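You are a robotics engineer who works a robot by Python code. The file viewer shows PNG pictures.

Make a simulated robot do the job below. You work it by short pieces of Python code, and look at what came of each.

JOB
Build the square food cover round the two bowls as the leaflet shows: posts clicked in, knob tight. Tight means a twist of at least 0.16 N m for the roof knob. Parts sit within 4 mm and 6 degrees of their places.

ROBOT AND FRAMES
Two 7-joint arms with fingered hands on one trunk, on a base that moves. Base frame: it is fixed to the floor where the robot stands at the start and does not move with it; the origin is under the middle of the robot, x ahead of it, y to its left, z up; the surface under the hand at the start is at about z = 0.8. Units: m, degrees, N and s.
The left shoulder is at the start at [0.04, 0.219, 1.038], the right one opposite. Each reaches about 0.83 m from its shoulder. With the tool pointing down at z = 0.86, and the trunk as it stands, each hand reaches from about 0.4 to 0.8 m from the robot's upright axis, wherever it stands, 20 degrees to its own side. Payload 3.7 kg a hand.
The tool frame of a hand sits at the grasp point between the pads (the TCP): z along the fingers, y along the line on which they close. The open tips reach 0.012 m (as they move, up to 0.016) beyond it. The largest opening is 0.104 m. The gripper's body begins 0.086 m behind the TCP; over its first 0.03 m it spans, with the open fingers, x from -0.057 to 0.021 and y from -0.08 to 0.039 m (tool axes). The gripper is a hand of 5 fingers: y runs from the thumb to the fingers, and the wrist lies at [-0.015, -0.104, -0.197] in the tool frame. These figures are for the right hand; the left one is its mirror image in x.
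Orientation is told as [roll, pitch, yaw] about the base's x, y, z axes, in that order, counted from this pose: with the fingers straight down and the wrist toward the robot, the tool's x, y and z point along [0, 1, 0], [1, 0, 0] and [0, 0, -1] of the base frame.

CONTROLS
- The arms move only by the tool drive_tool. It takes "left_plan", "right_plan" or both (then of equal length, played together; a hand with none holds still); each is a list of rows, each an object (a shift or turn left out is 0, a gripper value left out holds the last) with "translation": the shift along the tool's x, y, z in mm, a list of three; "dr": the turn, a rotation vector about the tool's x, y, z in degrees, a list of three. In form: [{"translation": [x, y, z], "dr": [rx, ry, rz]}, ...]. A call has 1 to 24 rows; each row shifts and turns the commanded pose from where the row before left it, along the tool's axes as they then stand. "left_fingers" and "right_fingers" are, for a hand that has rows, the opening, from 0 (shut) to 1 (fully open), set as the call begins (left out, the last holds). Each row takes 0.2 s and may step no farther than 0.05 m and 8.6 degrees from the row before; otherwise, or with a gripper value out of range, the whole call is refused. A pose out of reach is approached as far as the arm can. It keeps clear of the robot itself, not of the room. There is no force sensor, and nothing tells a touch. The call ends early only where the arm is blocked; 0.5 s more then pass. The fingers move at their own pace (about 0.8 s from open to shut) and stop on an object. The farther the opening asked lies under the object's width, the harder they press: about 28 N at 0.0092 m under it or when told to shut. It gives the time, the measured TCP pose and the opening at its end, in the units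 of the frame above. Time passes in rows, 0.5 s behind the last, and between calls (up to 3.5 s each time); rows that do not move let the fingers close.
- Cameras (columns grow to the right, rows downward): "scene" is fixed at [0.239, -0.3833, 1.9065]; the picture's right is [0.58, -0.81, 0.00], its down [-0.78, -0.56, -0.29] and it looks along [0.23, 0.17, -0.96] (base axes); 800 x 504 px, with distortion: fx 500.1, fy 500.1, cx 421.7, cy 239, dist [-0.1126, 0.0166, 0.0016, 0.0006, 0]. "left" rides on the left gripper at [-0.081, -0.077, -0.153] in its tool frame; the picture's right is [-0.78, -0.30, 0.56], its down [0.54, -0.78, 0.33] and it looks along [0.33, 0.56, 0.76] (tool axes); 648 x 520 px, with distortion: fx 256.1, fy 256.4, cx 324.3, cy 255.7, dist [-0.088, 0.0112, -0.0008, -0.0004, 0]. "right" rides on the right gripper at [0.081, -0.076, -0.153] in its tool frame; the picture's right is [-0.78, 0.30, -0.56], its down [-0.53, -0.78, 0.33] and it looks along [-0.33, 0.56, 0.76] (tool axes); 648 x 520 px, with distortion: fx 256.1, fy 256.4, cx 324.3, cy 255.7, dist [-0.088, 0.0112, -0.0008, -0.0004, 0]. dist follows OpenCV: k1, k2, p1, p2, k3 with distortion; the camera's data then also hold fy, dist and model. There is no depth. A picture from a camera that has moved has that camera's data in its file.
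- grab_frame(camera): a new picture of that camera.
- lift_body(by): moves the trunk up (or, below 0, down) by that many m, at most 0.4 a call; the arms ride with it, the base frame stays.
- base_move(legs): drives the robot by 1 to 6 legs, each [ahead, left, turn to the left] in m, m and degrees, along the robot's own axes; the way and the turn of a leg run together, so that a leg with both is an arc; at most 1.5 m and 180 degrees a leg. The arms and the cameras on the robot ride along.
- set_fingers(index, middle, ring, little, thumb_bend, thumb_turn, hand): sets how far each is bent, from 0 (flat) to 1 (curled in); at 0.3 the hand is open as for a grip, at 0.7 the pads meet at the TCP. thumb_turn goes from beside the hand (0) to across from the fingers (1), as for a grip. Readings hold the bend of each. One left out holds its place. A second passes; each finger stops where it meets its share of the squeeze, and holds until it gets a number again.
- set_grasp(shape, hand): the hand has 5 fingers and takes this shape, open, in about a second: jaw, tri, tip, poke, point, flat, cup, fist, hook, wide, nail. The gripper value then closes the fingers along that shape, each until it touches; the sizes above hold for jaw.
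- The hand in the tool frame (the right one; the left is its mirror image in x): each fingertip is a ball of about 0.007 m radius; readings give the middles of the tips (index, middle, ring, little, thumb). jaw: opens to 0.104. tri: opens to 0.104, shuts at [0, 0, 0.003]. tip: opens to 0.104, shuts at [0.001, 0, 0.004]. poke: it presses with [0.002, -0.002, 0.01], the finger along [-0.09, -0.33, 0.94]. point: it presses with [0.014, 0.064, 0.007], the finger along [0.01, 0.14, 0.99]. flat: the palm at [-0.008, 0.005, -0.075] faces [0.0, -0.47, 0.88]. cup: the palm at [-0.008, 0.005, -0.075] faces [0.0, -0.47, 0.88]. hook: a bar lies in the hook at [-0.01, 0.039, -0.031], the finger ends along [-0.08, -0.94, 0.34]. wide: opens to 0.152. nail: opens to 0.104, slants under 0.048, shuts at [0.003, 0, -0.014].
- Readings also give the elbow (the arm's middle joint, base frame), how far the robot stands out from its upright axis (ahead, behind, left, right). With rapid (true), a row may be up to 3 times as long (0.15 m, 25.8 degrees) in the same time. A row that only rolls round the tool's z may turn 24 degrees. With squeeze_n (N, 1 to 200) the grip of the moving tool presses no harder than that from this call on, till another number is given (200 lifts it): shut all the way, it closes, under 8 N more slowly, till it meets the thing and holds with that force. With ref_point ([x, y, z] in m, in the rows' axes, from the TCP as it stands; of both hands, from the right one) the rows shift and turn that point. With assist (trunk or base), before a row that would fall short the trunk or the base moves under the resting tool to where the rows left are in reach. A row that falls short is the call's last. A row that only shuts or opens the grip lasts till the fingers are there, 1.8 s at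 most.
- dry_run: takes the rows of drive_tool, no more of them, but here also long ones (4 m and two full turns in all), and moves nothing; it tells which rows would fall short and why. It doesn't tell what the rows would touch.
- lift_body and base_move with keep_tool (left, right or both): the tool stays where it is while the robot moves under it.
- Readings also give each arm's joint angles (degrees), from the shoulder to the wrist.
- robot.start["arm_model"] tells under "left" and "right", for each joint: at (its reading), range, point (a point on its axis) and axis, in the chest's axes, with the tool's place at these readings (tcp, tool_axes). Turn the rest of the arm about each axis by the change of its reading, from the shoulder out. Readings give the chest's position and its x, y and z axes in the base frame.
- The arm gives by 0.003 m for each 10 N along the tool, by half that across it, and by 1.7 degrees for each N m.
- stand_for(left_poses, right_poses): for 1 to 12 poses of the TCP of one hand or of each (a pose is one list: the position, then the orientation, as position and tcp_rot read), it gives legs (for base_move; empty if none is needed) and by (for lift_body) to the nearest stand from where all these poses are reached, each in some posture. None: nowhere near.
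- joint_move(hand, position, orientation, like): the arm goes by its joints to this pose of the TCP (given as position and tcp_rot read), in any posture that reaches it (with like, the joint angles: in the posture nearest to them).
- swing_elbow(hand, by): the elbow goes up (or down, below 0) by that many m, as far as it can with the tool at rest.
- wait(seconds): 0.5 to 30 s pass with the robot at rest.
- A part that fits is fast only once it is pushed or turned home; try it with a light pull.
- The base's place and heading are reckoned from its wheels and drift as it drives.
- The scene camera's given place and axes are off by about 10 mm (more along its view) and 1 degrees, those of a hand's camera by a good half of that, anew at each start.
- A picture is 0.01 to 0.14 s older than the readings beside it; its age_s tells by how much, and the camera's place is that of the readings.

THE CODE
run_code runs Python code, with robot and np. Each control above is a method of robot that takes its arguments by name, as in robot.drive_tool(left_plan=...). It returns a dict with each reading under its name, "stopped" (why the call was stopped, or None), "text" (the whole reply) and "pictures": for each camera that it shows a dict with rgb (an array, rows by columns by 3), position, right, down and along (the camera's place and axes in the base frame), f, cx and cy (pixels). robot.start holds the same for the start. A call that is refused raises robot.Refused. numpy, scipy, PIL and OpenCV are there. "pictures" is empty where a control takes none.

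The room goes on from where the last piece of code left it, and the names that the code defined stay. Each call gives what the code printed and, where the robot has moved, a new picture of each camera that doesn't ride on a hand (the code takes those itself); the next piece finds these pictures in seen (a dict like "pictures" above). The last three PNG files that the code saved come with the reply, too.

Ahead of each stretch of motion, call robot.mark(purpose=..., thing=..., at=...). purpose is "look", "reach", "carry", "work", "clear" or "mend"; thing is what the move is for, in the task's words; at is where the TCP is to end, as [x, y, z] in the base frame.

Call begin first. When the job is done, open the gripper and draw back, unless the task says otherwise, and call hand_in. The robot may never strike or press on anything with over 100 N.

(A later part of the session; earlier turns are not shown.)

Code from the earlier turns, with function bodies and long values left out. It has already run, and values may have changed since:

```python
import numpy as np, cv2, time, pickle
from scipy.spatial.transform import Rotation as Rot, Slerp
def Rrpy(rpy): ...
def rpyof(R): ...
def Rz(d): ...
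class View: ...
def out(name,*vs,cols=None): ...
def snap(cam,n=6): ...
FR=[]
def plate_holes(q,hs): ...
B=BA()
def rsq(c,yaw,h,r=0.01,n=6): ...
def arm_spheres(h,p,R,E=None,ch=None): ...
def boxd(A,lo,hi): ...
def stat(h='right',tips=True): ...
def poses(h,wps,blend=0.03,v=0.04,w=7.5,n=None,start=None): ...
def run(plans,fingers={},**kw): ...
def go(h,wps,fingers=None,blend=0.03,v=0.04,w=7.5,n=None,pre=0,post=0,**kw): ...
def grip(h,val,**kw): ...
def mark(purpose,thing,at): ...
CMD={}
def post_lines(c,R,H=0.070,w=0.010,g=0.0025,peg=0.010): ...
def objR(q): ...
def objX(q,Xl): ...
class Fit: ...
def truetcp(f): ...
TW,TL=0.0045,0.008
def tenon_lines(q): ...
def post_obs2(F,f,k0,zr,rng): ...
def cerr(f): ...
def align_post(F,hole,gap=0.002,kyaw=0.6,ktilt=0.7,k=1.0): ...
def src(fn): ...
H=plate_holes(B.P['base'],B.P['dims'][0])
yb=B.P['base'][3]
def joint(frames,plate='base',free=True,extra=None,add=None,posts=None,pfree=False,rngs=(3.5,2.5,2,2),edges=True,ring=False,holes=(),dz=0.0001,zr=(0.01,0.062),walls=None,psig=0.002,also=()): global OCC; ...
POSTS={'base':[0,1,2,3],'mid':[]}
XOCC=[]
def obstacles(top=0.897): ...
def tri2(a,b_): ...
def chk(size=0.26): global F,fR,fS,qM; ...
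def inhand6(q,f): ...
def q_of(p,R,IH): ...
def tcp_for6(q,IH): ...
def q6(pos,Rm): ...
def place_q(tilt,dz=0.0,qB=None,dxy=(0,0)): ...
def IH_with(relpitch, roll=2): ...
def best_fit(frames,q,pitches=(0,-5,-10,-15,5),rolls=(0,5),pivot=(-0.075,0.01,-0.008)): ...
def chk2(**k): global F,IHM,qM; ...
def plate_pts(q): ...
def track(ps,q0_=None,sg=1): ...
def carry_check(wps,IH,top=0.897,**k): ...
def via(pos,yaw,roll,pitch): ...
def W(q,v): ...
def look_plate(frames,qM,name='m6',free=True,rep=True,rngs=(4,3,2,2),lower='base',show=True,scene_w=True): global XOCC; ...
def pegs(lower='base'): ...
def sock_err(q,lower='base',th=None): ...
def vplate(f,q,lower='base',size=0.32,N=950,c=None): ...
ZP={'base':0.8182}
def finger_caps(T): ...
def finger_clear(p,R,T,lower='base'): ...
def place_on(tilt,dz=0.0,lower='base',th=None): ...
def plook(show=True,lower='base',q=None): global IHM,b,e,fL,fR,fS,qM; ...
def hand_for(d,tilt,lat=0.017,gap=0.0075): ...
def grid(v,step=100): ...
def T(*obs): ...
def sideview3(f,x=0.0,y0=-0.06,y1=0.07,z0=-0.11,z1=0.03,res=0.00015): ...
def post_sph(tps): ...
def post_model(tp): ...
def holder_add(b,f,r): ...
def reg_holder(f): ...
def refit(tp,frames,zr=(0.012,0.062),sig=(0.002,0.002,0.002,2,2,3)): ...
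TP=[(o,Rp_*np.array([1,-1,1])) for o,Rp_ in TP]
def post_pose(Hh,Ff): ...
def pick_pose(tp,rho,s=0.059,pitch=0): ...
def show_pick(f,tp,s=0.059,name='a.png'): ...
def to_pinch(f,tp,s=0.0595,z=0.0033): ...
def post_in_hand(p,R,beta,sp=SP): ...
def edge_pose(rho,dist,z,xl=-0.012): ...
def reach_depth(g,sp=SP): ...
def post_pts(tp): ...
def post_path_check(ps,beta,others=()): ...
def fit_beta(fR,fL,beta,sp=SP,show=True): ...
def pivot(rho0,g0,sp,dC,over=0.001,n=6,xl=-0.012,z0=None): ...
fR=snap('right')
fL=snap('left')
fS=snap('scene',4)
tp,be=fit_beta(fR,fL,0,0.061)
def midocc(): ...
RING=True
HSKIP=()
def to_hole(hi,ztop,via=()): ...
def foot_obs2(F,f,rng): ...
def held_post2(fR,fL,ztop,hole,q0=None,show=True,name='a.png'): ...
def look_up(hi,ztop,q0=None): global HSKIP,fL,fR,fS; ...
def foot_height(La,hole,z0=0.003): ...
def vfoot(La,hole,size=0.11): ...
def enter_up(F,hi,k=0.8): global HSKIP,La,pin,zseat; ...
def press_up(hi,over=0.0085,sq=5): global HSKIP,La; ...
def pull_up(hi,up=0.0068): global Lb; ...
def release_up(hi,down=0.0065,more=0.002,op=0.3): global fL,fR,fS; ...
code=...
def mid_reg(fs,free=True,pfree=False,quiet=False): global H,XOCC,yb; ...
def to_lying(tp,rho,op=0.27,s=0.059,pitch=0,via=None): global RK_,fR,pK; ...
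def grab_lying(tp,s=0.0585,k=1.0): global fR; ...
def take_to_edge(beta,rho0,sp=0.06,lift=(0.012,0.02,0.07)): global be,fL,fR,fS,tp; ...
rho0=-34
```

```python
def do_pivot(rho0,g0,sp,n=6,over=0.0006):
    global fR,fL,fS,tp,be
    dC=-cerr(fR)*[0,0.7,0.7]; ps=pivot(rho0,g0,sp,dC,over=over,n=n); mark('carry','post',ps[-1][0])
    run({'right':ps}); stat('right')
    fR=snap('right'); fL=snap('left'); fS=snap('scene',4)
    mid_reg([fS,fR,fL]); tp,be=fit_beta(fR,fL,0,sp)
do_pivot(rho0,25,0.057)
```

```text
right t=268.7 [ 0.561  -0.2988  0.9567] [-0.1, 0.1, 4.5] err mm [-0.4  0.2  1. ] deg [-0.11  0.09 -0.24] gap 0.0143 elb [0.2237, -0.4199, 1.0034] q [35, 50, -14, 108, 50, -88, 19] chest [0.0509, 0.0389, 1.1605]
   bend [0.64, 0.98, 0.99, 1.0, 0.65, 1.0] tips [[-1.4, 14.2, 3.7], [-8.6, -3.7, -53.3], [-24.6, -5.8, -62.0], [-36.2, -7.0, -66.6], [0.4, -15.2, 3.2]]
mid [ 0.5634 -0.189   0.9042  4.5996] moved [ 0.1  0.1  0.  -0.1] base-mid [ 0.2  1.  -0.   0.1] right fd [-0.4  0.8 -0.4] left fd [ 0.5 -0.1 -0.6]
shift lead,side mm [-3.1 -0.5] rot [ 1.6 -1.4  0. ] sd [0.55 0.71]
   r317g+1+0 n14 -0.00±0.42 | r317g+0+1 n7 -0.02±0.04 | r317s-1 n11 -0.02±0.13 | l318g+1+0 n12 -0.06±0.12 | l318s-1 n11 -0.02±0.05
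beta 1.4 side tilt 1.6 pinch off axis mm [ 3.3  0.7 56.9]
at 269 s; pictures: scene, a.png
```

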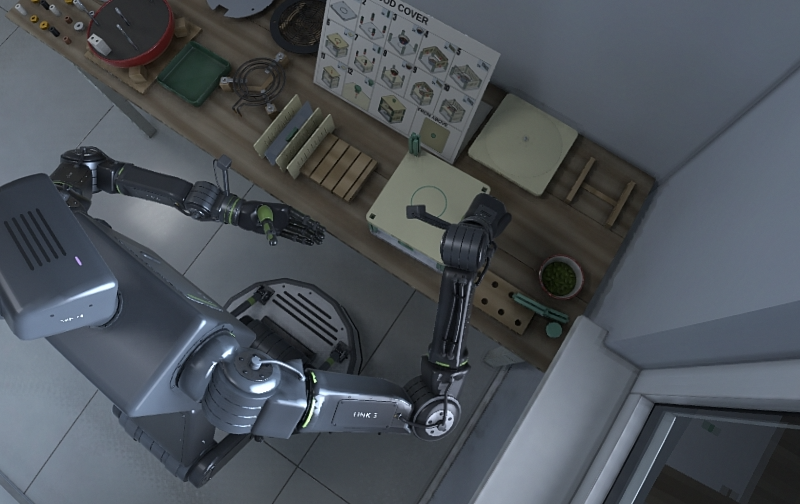

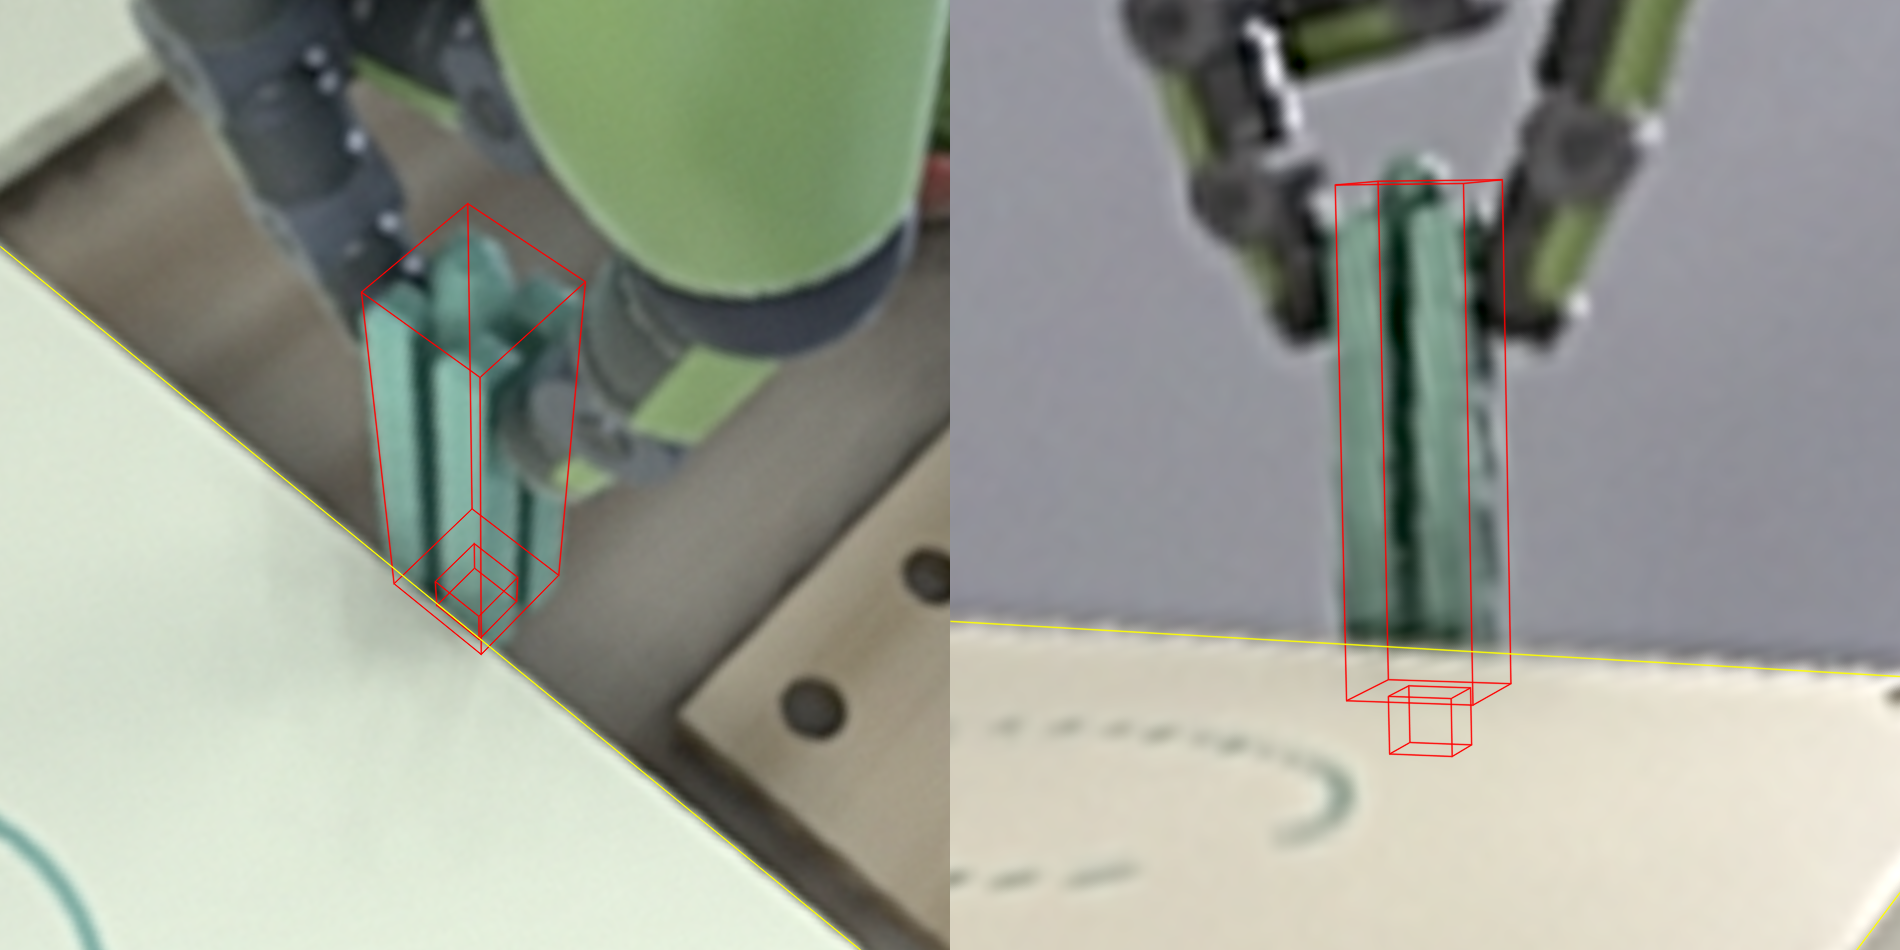

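```python
fS,fL,fR=snap('scene',2),snap('left'),snap('right')
p,R=truetcp(fR)
out('a.png',View(fR,p+[0,0,-0.02],0.12,900,sharp=0.7),View(fL,p+[0,0,-0.02],0.2,900,sharp=0.7))
out('b.png',View(fS,np.array([0.58,-0.36,0.85]),0.62,1200,sharp=0.7))
stat()
```

```text
right t=268.7 [ 0.561  -0.2988  0.9567] [-0.1, 0.1, 4.5] err mm [-0.4  0.2  1. ] deg [-0.11  0.09 -0.24] gap 0.0143 elb [0.2237, -0.4199, 1.0034] q [35, 50, -14, 108, 50, -88, 19] chest [0.0509, 0.0389, 1.1605]
   bend [0.64, 0.98, 0.99, 1.0, 0.65, 1.0] tips [[-1.4, 14.2, 3.7], [-8.6, -3.7, -53.3], [-24.6, -5.8, -62.0], [-36.2, -7.0, -66.6], [0.4, -15.2, 3.2]]
at 269 s; pictures: a.png, b.png
```

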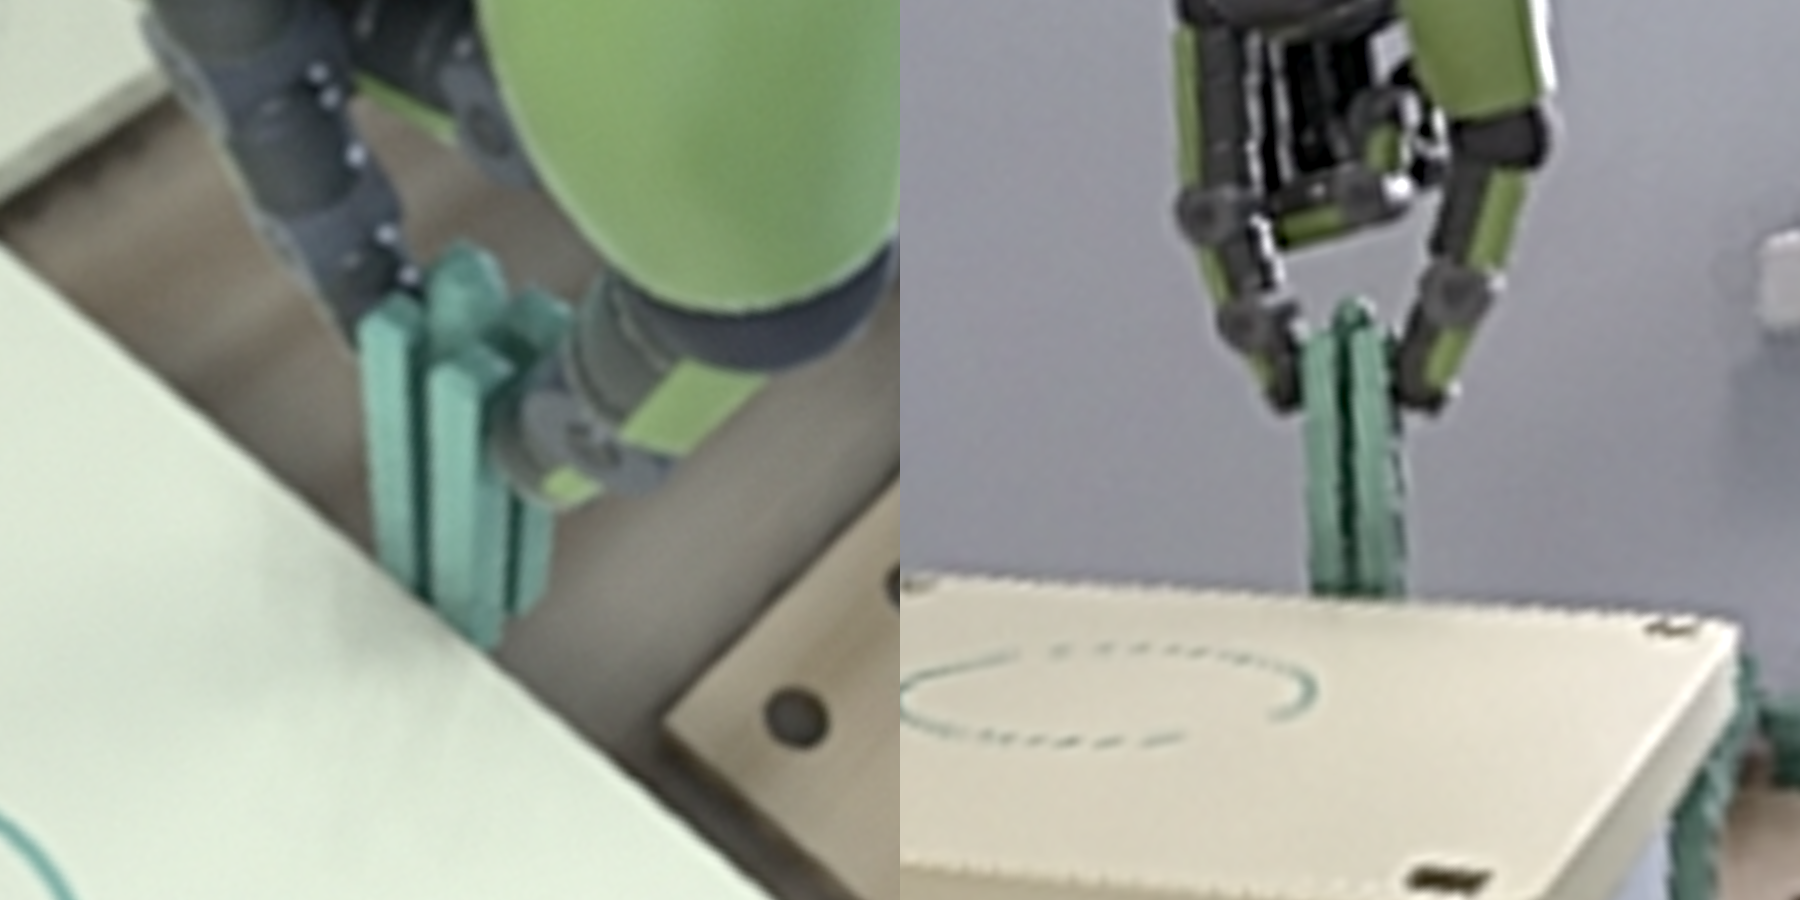

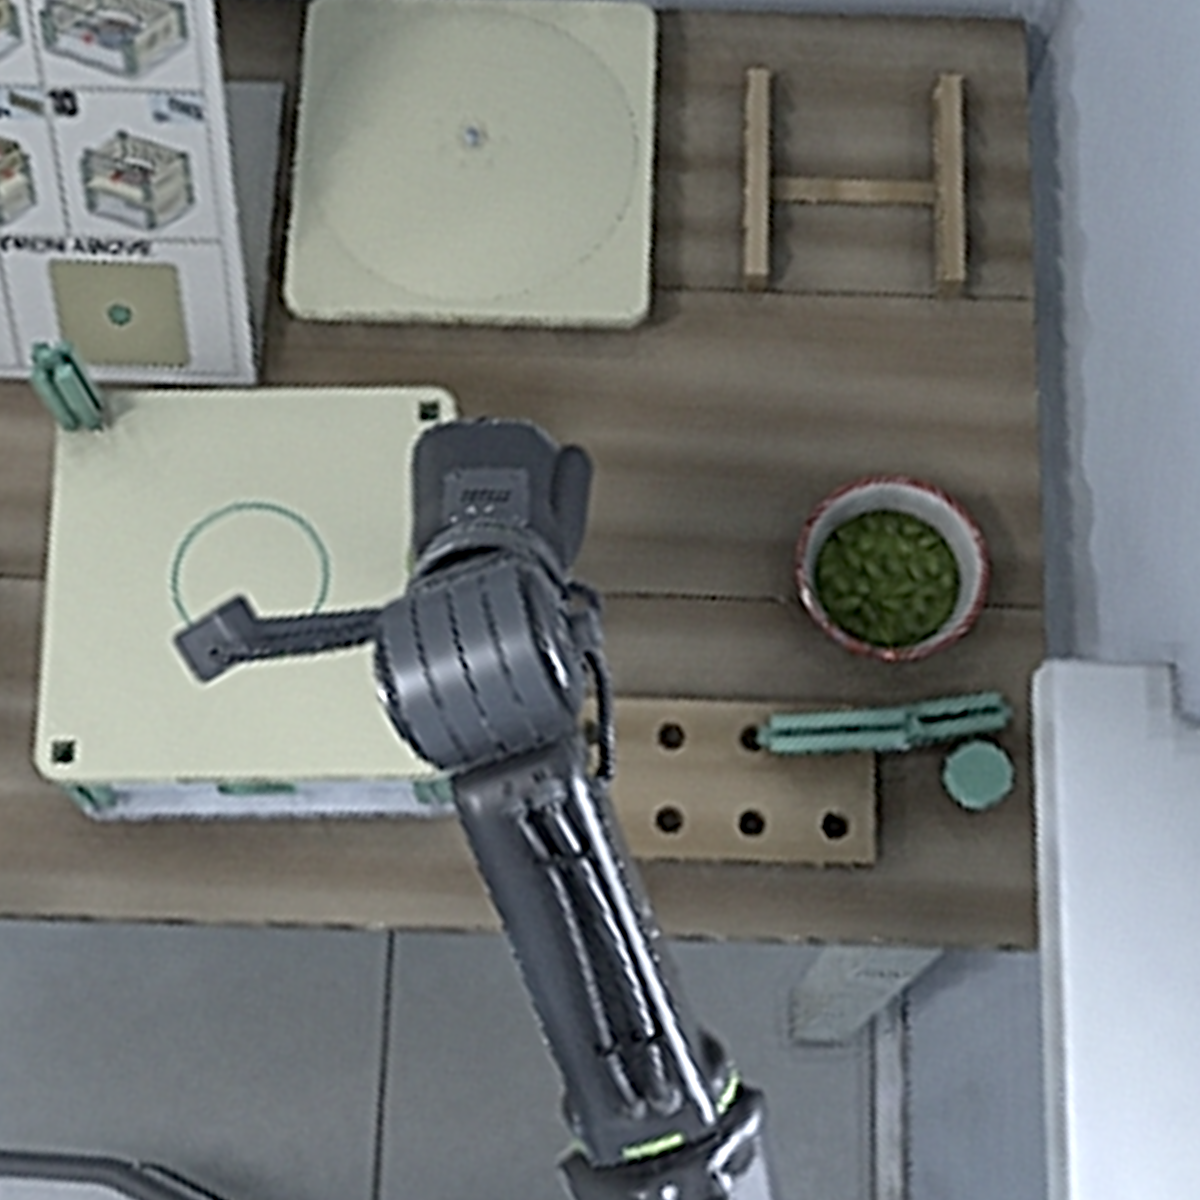

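```python
PINCH=np.array([-0.0028,-0.0004]); PSIG=np.array([0.0015,0.0007])
def to_hole(hi,ztop,via=()):
    p0,Rc_=CMD['right']; Rh=Rrpy([0,0,yb+0.5]); tg=np.r_[H[hi][:2],H[hi][2]+TL+0.005+ztop]-Rh@np.r_[PINCH-[0.0003,0.0001],0]+[0.0008,0,0]
    mark('carry','post',tg); out_=Rz(yb)@[0,-0.003,0]
    wps=[(p0+out_+[0,0,0.008],Rc_,0.008),(np.r_[(p0+out_)[:2],tg[2]+0.012],Rc_,0.02)]+[(np.array(x),Rh,0.035) for x in via]+[(tg+[0,-0.003,0.014],Rh,0.035),(tg,Rh,0.01)]
    bl=[0.004,0.012]+[0.03]*len(via)+[0.012]
    post_path_check(poses('right',wps,blend=bl),0)
    go('right',wps,blend=bl,post=1); stat()
def held_post2(fR,fL,ztop,hole,q0=None,show=True,name='a.png'):
    p,R=truetcp(fR); fs=[fR,fL]; mid=p+R@np.r_[PINCH,0.0026]
    if q0 is None: q0=q6(p+R@np.r_[PINCH,ztop],Rz(rpyof(R)[2]))
    F=Fit(np.r_[q0[:6],np.zeros(8)],[0.004,0.004,0.002,3,3,4]+[0.0004]*8); F.ex=[lambda q:(objR(q).T@(mid-q[:3]))[:2]/PSIG[::-1]]
    for it,r_ in enumerate((4,3,2.5,2,2)):
        F.o=[]
        for i,f in enumerate(fs):
            post_obs2(F,f,6+4*i,(0.003,0.05) if f is fL else (0.004,0.042),min(r_,3.5))
            if it>0: foot_obs2(F,f,r_+1)
        F.solve()
    print('post foot',F.q[:3].round(4),F.q[3:6].round(1),'sd',(F.sd[:3]*1000).round(2),F.sd[3:6].round(1)); F.report()
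    print('   pinch in post mm',(objR(F.q).T@(mid-F.q[:3])*1000).round(1),'foot in tool',(R.T@(F.q[:3]-p)*1000).round(1))
    print('   tenon - hole mm',((objX(F.q,[0,0,-TL])-hole[:3])*1000).round(2),'yaw %.1f'%(F.q[5]-hole[3]))
    if show:
        vs=[View(f,objX(F.q,[0,0,0.03]),0.11 if f is fL else 0.075,900,sharp=0.7) for f in fs]
        for v in vs: F.draw(v).lines(post_lines(F.q[:3],objR(F.q),H=0.07,w=0.009,peg=0.007)[4:]).lines(tenon_lines(F.q),(0,0,255)).line(rsq(hole[:3],hole[3],0.00525,0.0001,2),(255,0,255))
        out(name,*vs)
    return F
to_hole(1,0.062)
F=look_up(1,0.062)
```

```text
8 rows; min clearance post-tower 0.001 post-holder 0.080 hand-tower 0.041 hand-posts 0.152 sill 0.220 left 0.263
right t=271.0 [ 0.6578 -0.2661  0.9804] [0.2, 0.1, 5.1] err mm [-0.2 -0.6  1.2] deg [0.19 0.12 0.  ] gap 0.0142 elb [0.3134, -0.3636, 1.028] q [55, 37, -26, 86, 43, -88, 13] chest [0.0525, 0.0388, 1.1609]
   bend [0.64, 0.97, 0.98, 0.99, 0.64, 1.0] tips [[-1.4, 14.2, 3.7], [-8.8, -3.8, -52.9], [-24.4, -5.9, -60.8], [-35.5, -7.3, -65.8], [0.4, -15.2, 3.2]]
mid [ 0.5635 -0.1889  0.9042  4.639 ] moved [0.1 0.  0.  0. ] base-mid [-0.8  1.8 -0.  -0.1] right fd [0.8 1.7 1.4] left fd [ 0.5  0.2 -0.5]
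post foot [ 0.6528 -0.2589  0.918 ] [7.7 4.6 5.7] sd [0.18 0.17 0.39] [0.7 0.6 0.6]
   rg-1+0 n14 -0.00±0.08 | rg+0+1 n14 0.04±0.09 | rs+1 n5 -0.02±0.11 | rs-1 n14 -0.02±0.15 | rF-1+0 n6 0.04±0.37 | rF+0+1 n6 0.01±0.13 | lg+0+1 n14 0.00±0.08 | ls-1 n14 0.00±0.07 | lF+0+1 n3 -0.02±0.00
   pinch in post mm [ 0.7 -0.1 61.9] foot in tool [ 5.8 -5.2 63.8]
   tenon - hole mm [-5.   10.69  5.92] yaw 1.0
cerr [0.5 1.1 2.6]
at 271 s; pictures: scene, a.png
```

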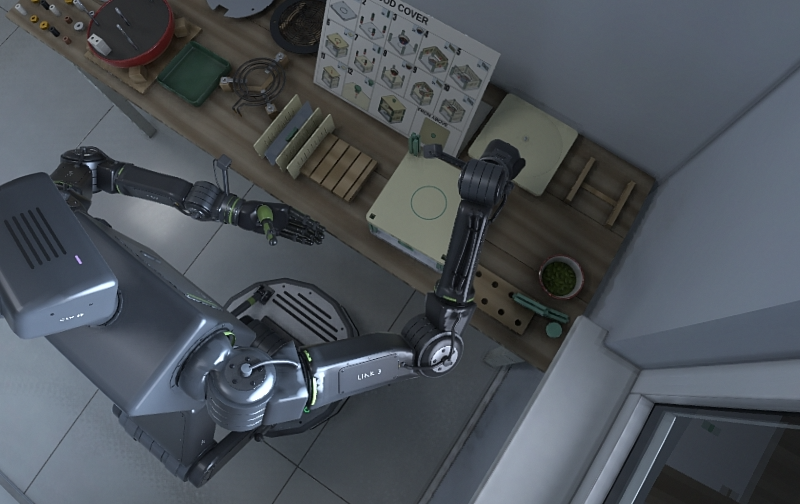

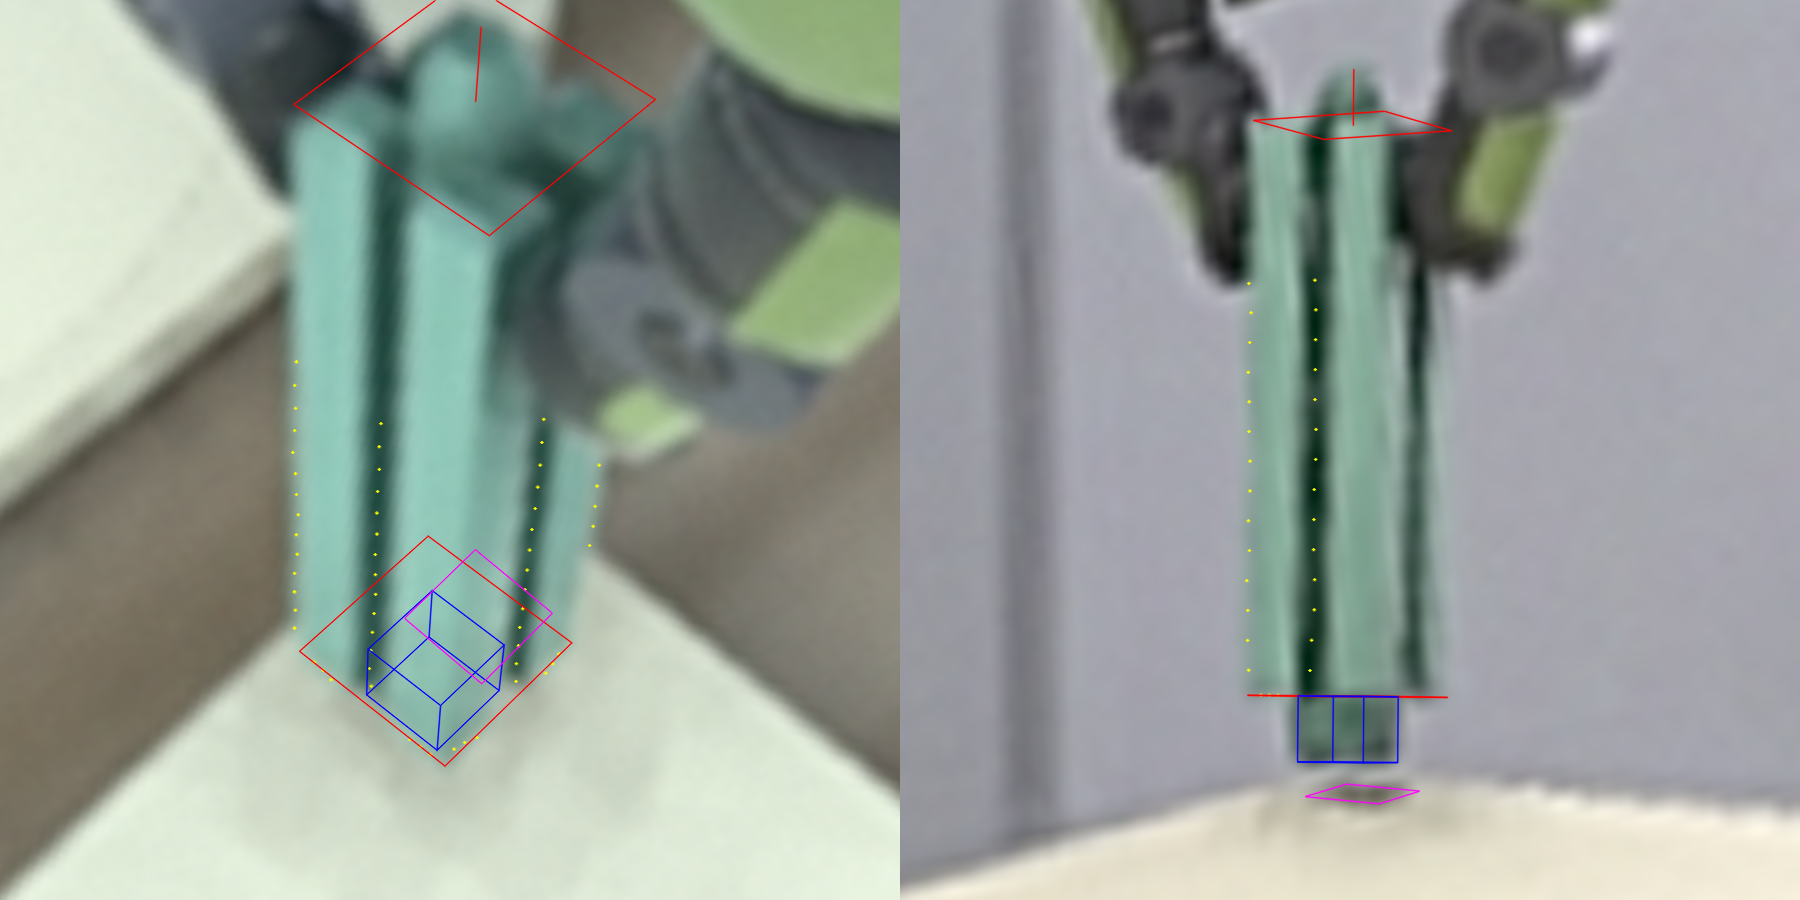

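```python
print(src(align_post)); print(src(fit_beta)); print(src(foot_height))
p,R=truetcp(fR)
out('a.png',View(fR,p+[0,0,-0.02],0.12,900,sharp=0.7),View(fL,p+[0,0,-0.03],0.2,900,sharp=0.7))
print(type(FR),len(FR))
```

```text
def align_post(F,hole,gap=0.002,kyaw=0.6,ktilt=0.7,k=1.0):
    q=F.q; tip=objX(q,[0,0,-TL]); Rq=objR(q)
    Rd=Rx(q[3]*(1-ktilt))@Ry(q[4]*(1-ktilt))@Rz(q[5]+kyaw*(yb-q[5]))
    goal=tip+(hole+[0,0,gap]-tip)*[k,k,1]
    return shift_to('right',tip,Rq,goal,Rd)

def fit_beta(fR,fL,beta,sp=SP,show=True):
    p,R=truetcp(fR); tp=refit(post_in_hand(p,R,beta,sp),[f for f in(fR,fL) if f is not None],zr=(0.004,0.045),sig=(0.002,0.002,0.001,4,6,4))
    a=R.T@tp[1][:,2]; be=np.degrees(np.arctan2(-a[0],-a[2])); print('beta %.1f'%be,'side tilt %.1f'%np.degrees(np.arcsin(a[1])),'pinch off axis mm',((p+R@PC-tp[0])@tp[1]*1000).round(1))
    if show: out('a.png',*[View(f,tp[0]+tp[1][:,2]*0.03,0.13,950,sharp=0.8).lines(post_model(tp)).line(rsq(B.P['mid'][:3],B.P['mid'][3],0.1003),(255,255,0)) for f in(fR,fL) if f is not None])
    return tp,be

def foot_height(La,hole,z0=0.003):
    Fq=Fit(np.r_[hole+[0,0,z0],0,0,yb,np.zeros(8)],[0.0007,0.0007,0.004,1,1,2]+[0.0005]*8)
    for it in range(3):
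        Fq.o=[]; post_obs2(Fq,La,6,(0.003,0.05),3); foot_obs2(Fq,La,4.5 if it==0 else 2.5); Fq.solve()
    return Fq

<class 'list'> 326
at 271 s; pictures: a.png
```

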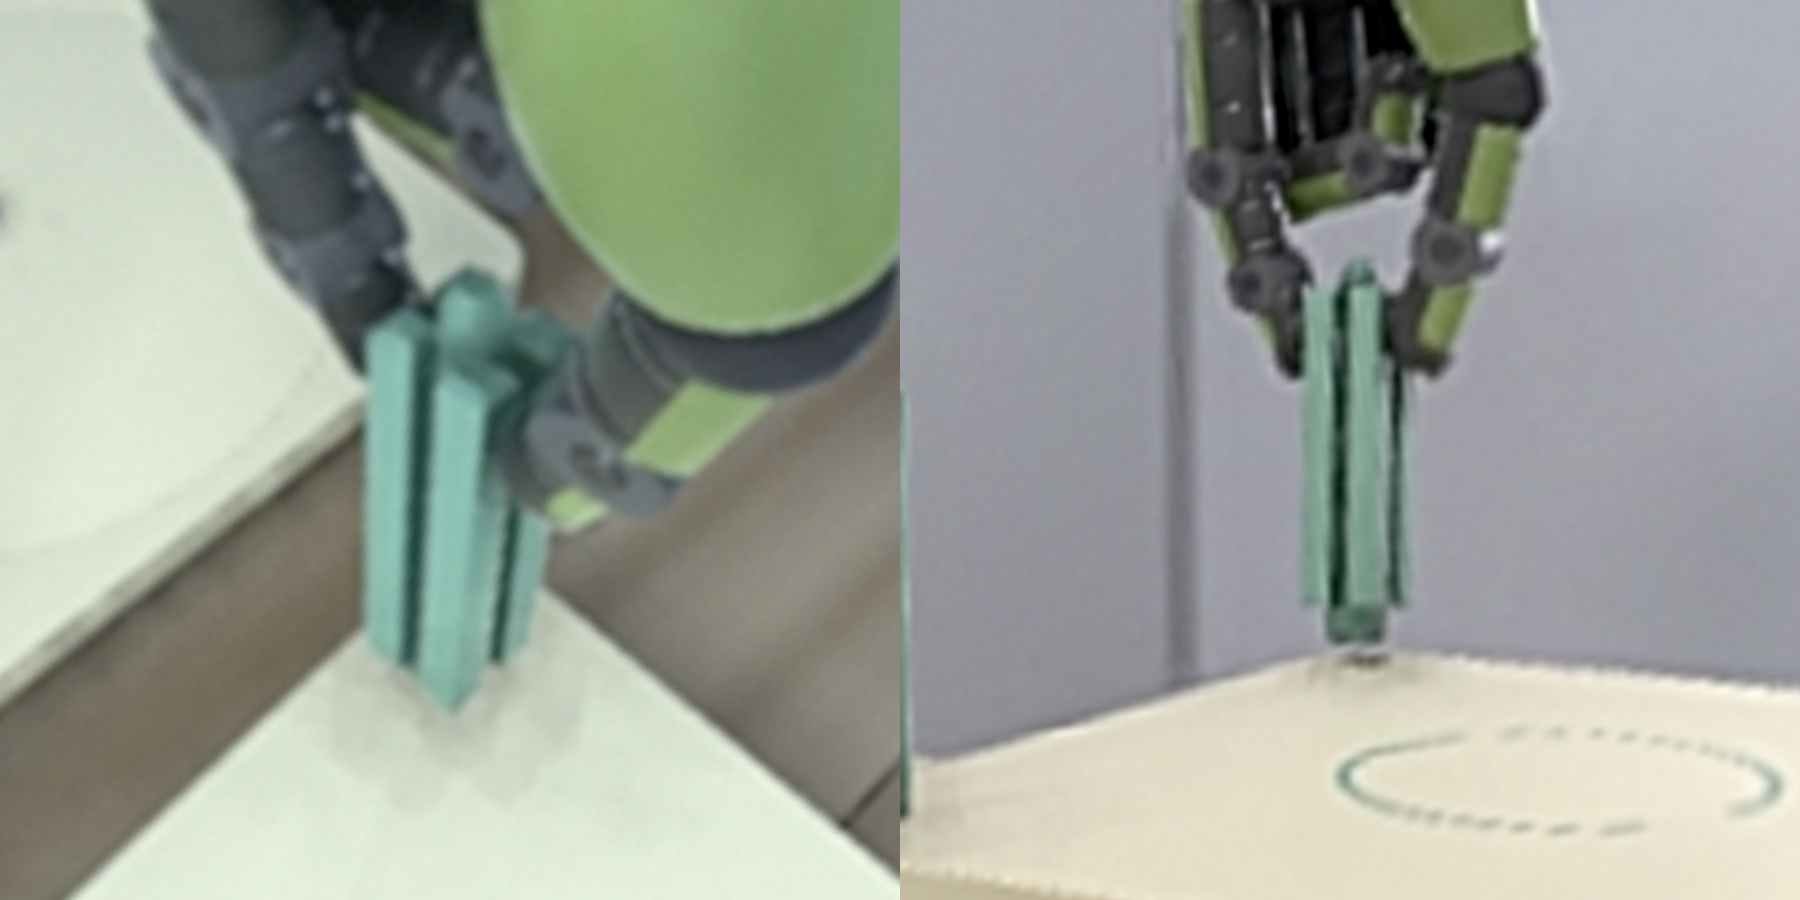

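```python
pn,Rn=align_post(F,H[1],gap=0.004,ktilt=0.85)
print(pn,rpyof(Rn))
mark('carry','post',pn)
go('right',[(pn,Rn,0.005)],post=1); stat()
q0=F.q.copy(); q0[:3]=H[1]+[0,0,TL+0.004]; q0[3:5]*=0.15; q0[5]=yb
F=look_up(1,0.062,q0=q0)
```

```text
[ 0.6583 -0.2683  0.9779] [-6.8342 -3.2676  4.3685]
right t=272.1 [ 0.6577 -0.2691  0.9798] [-6.9, -3.2, 4.5] err mm [-0.6 -0.8  1.9] deg [-0.07  0.06  0.13] gap 0.0118 elb [0.3091, -0.3654, 1.0265] q [54, 38, -28, 90, 37, -86, 15] chest [0.0525, 0.0388, 1.1609]
   bend [0.64, 0.97, 0.98, 0.99, 0.66, 1.0] tips [[1.0, 14.8, 4.0], [-8.8, -4.0, -53.6], [-24.4, -5.9, -60.8], [-35.5, -7.3, -65.8], [0.4, -15.2, 3.2]]
mid [ 0.5636 -0.1889  0.9042  4.7251] moved [0.1 0.  0.  0.1] base-mid [-0.1  1.2 -0.   0.1] right fd [-1.5  0.9  0.2] left fd [ 0.4  0.  -0.4]
post foot [ 0.6587 -0.2682  0.9165] [ 0.8 -1.7  6.5] sd [0.21 0.22 0.41] [0.9 0.7 0.6]
   rg-1+0 n14 0.00±0.08 | rg+0+1 n14 0.01±0.20 | rs+1 n9 -0.01±0.11 | rs-1 n14 -0.03±0.13 | rF-1+0 n6 -0.00±0.21 | rF+0+1 n6 0.04±0.22 | lg+0+1 n14 -0.10±0.07 | ls-1 n14 -0.02±0.10 | lF+0+1 n3 -0.11±0.09
   pinch in post mm [-1.  -2.2 61.3] foot in tool [ 7.5 -0.9 63.1]
   tenon - hole mm [1.56 0.32 4.29] yaw 1.8
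cerr [-2.1  0.1  2.1]
at 272 s; pictures: scene, a.png
```

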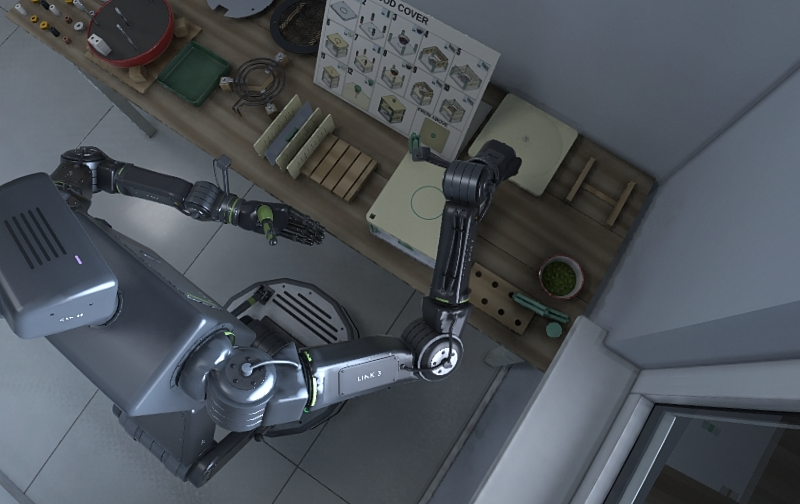

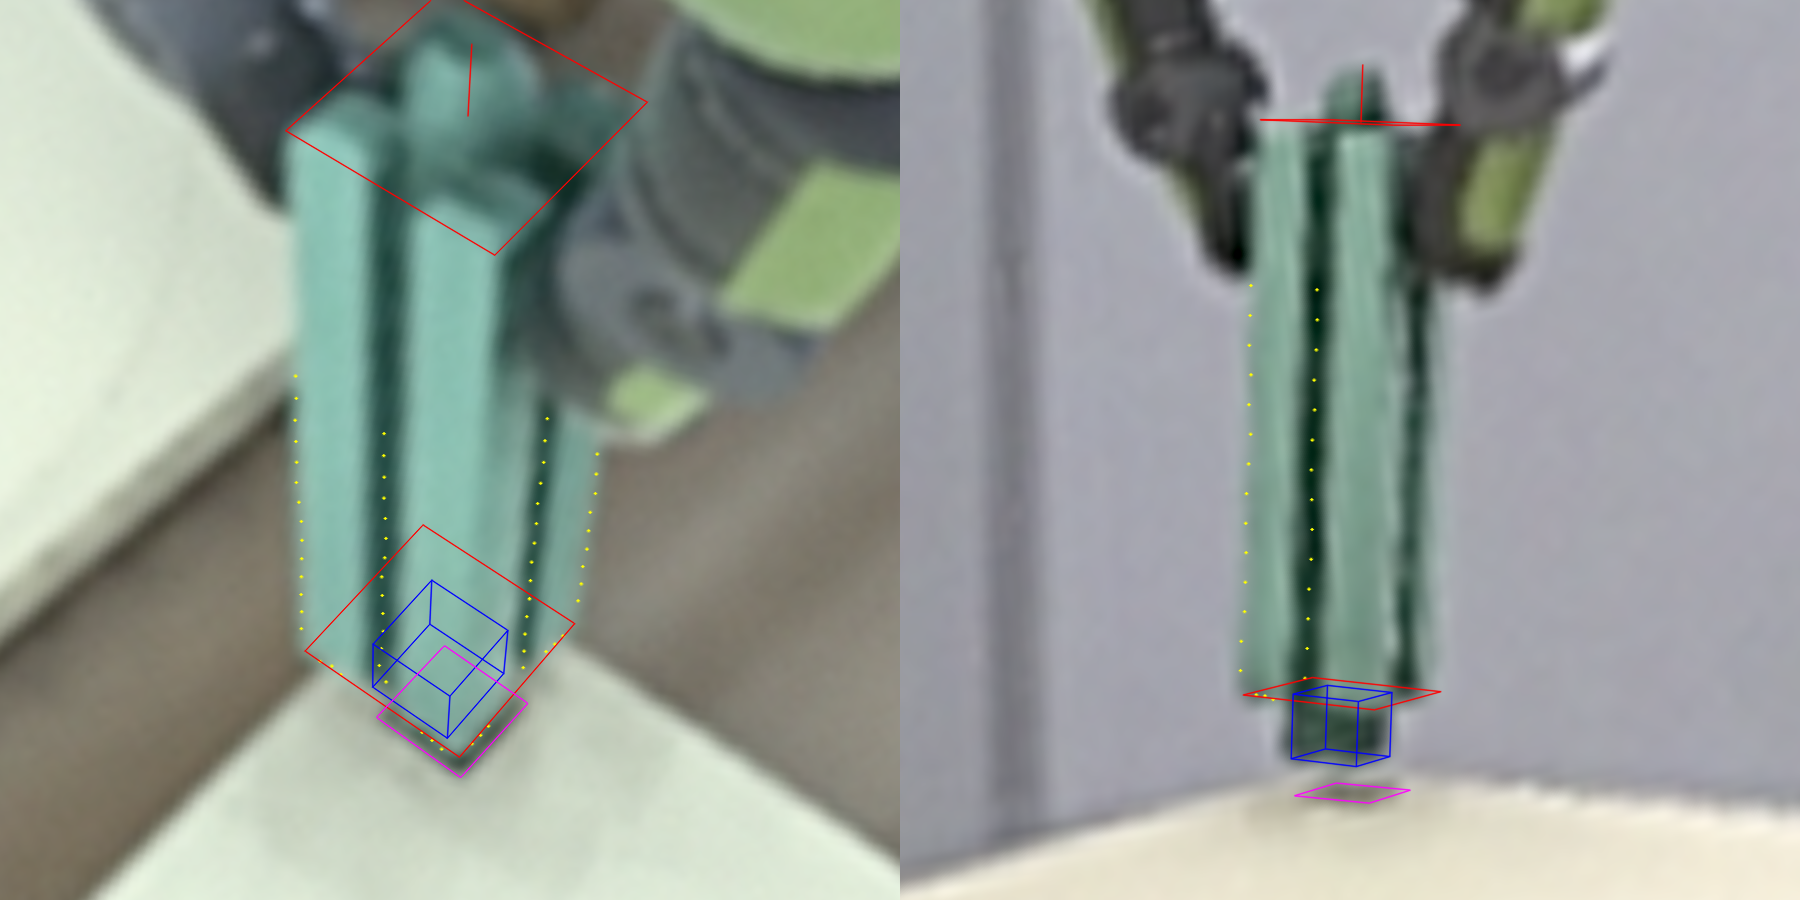

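```python
ok=enter_up(F,1,k=0.9); print(ok)
```

```text
right t=273.5 [ 0.6575 -0.2686  0.9686] [-6.9, -3.2, 4.5] err mm [0.6 0.  1. ] deg [-0.07  0.06  0.13] gap 0.0119 elb [0.3026, -0.3685, 1.0188] q [52, 38, -28, 90, 37, -85, 15] chest [0.0524, 0.0388, 1.1609]
foot above plate mm 2.4 [ 0.5 -0.9  5. ] n [14, 14, 2, 5]
True
at 274 s; pictures: scene, b.png
```

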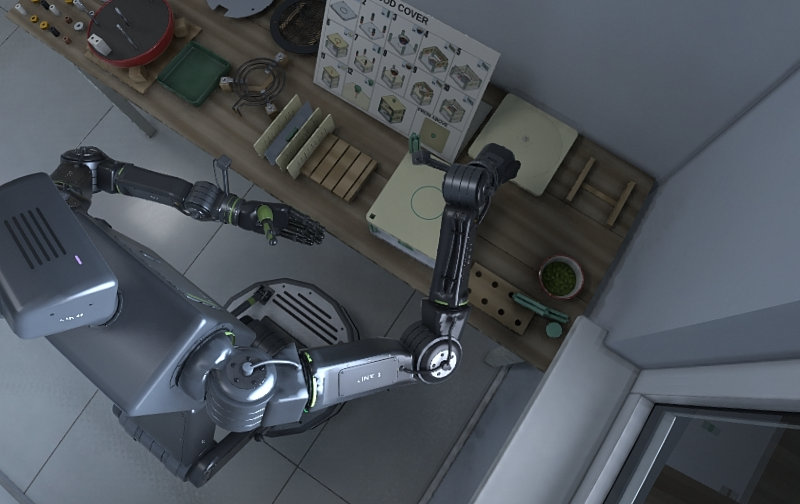

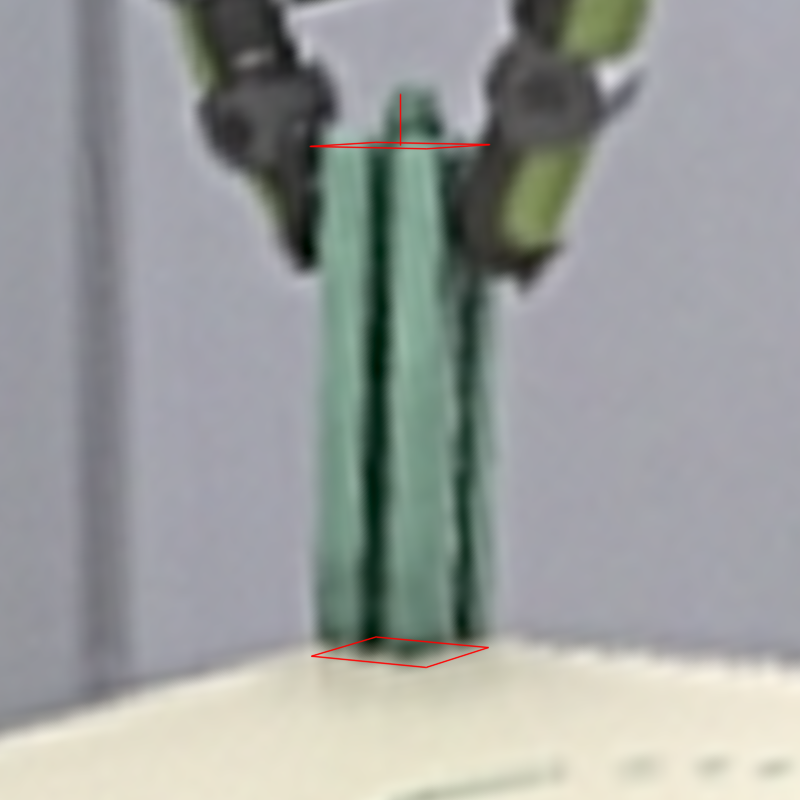

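```python
press_up(1,over=0.0085,sq=6)
```

```text
right t=274.6 [ 0.6572 -0.2687  0.965 ] [-6.9, -3.6, 4.5] err mm [ 0.3 -0.1  7.9] deg [-0.04 -0.34  0.13] gap 0.0128 elb [0.2996, -0.3666, 1.0159] q [52, 38, -28, 91, 36, -84, 15] chest [0.0523, 0.0396, 1.1609]
   bend [0.65, 1.0, 1.0, 1.0, 0.65, 1.0] tips [[0.5, 12.8, 4.1], [-8.0, -3.4, -58.0], [-24.9, -3.7, -64.5], [-37.0, -5.3, -70.6], [0.2, -13.7, 2.8]]
foot above plate mm 1.9 [0.1 0.1 5.3]
at 275 s; pictures: scene, b.png
```

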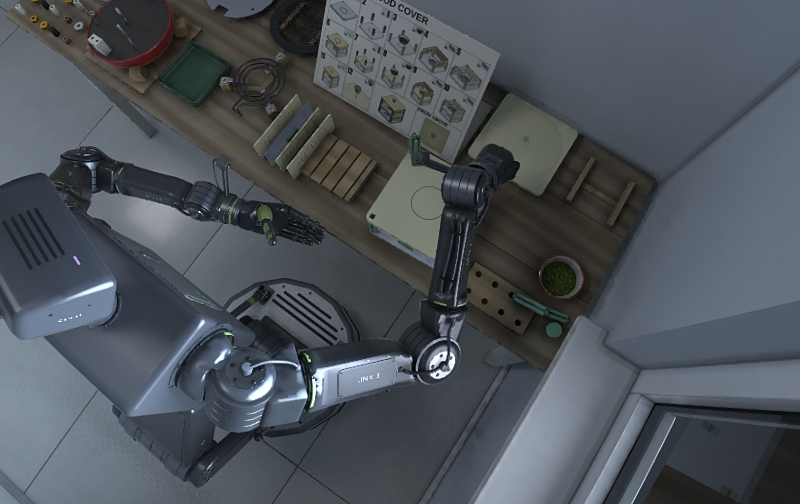

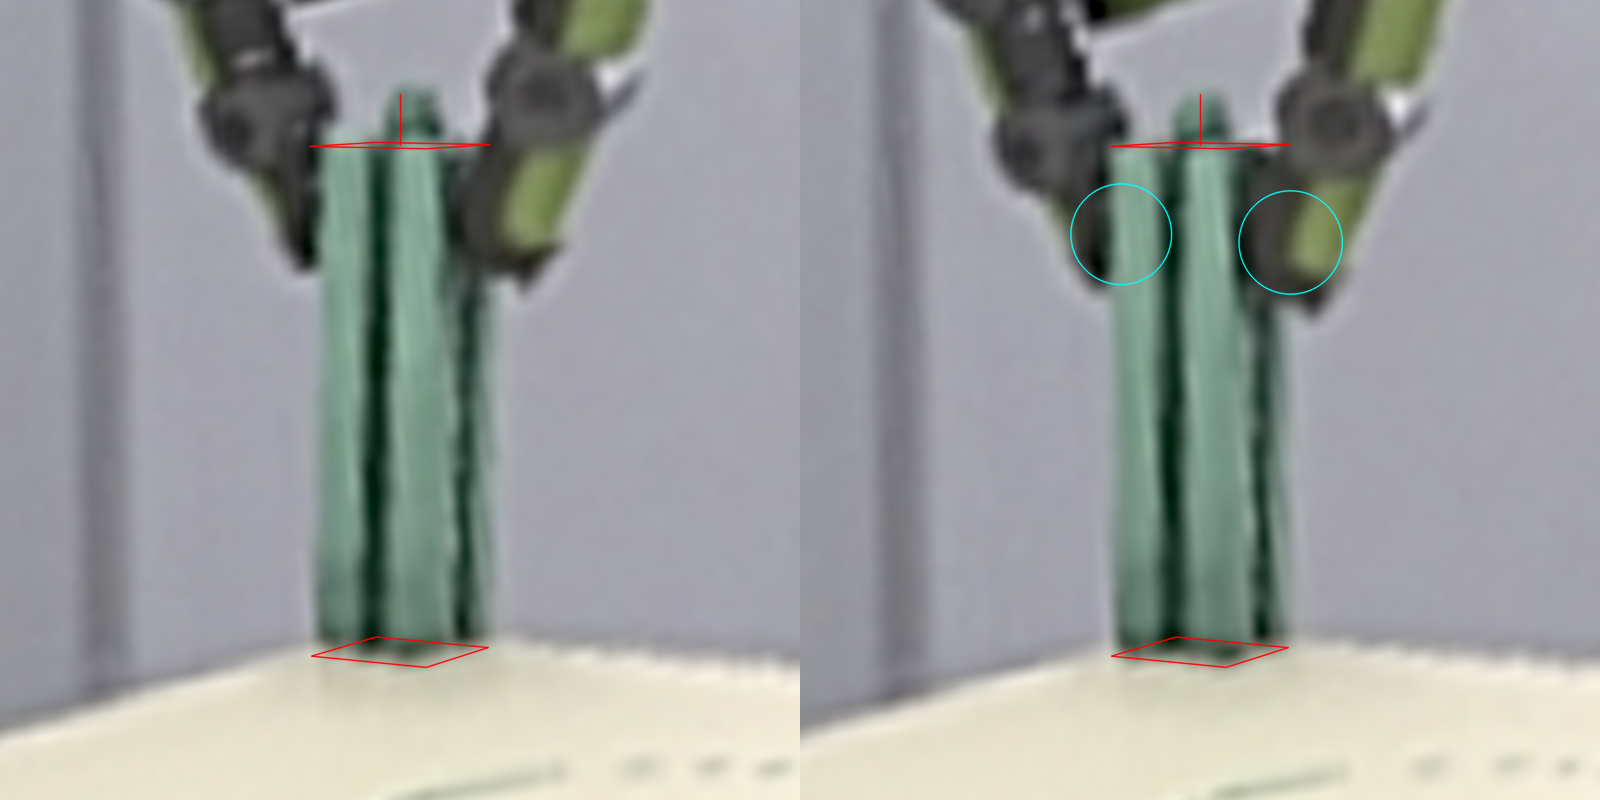

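```python
pull_up(1,0.0095)
```

```text
right t=275.2 [ 0.6558 -0.2693  0.9662] [-6.9, -3.0, 4.5] err mm [-1.1 -0.7 -0.4] deg [-0.09  0.26  0.13] gap 0.0121 elb [0.302, -0.37, 1.0184] q [52, 38, -28, 90, 37, -85, 15] chest [0.0524, 0.038, 1.1607]
rise mm: post top 0.6 foot 0.7 plate corners [0.2, 0.7, -0.2, 0.4] static 0.4 -0.3
at 275 s; pictures: scene, a.png
```

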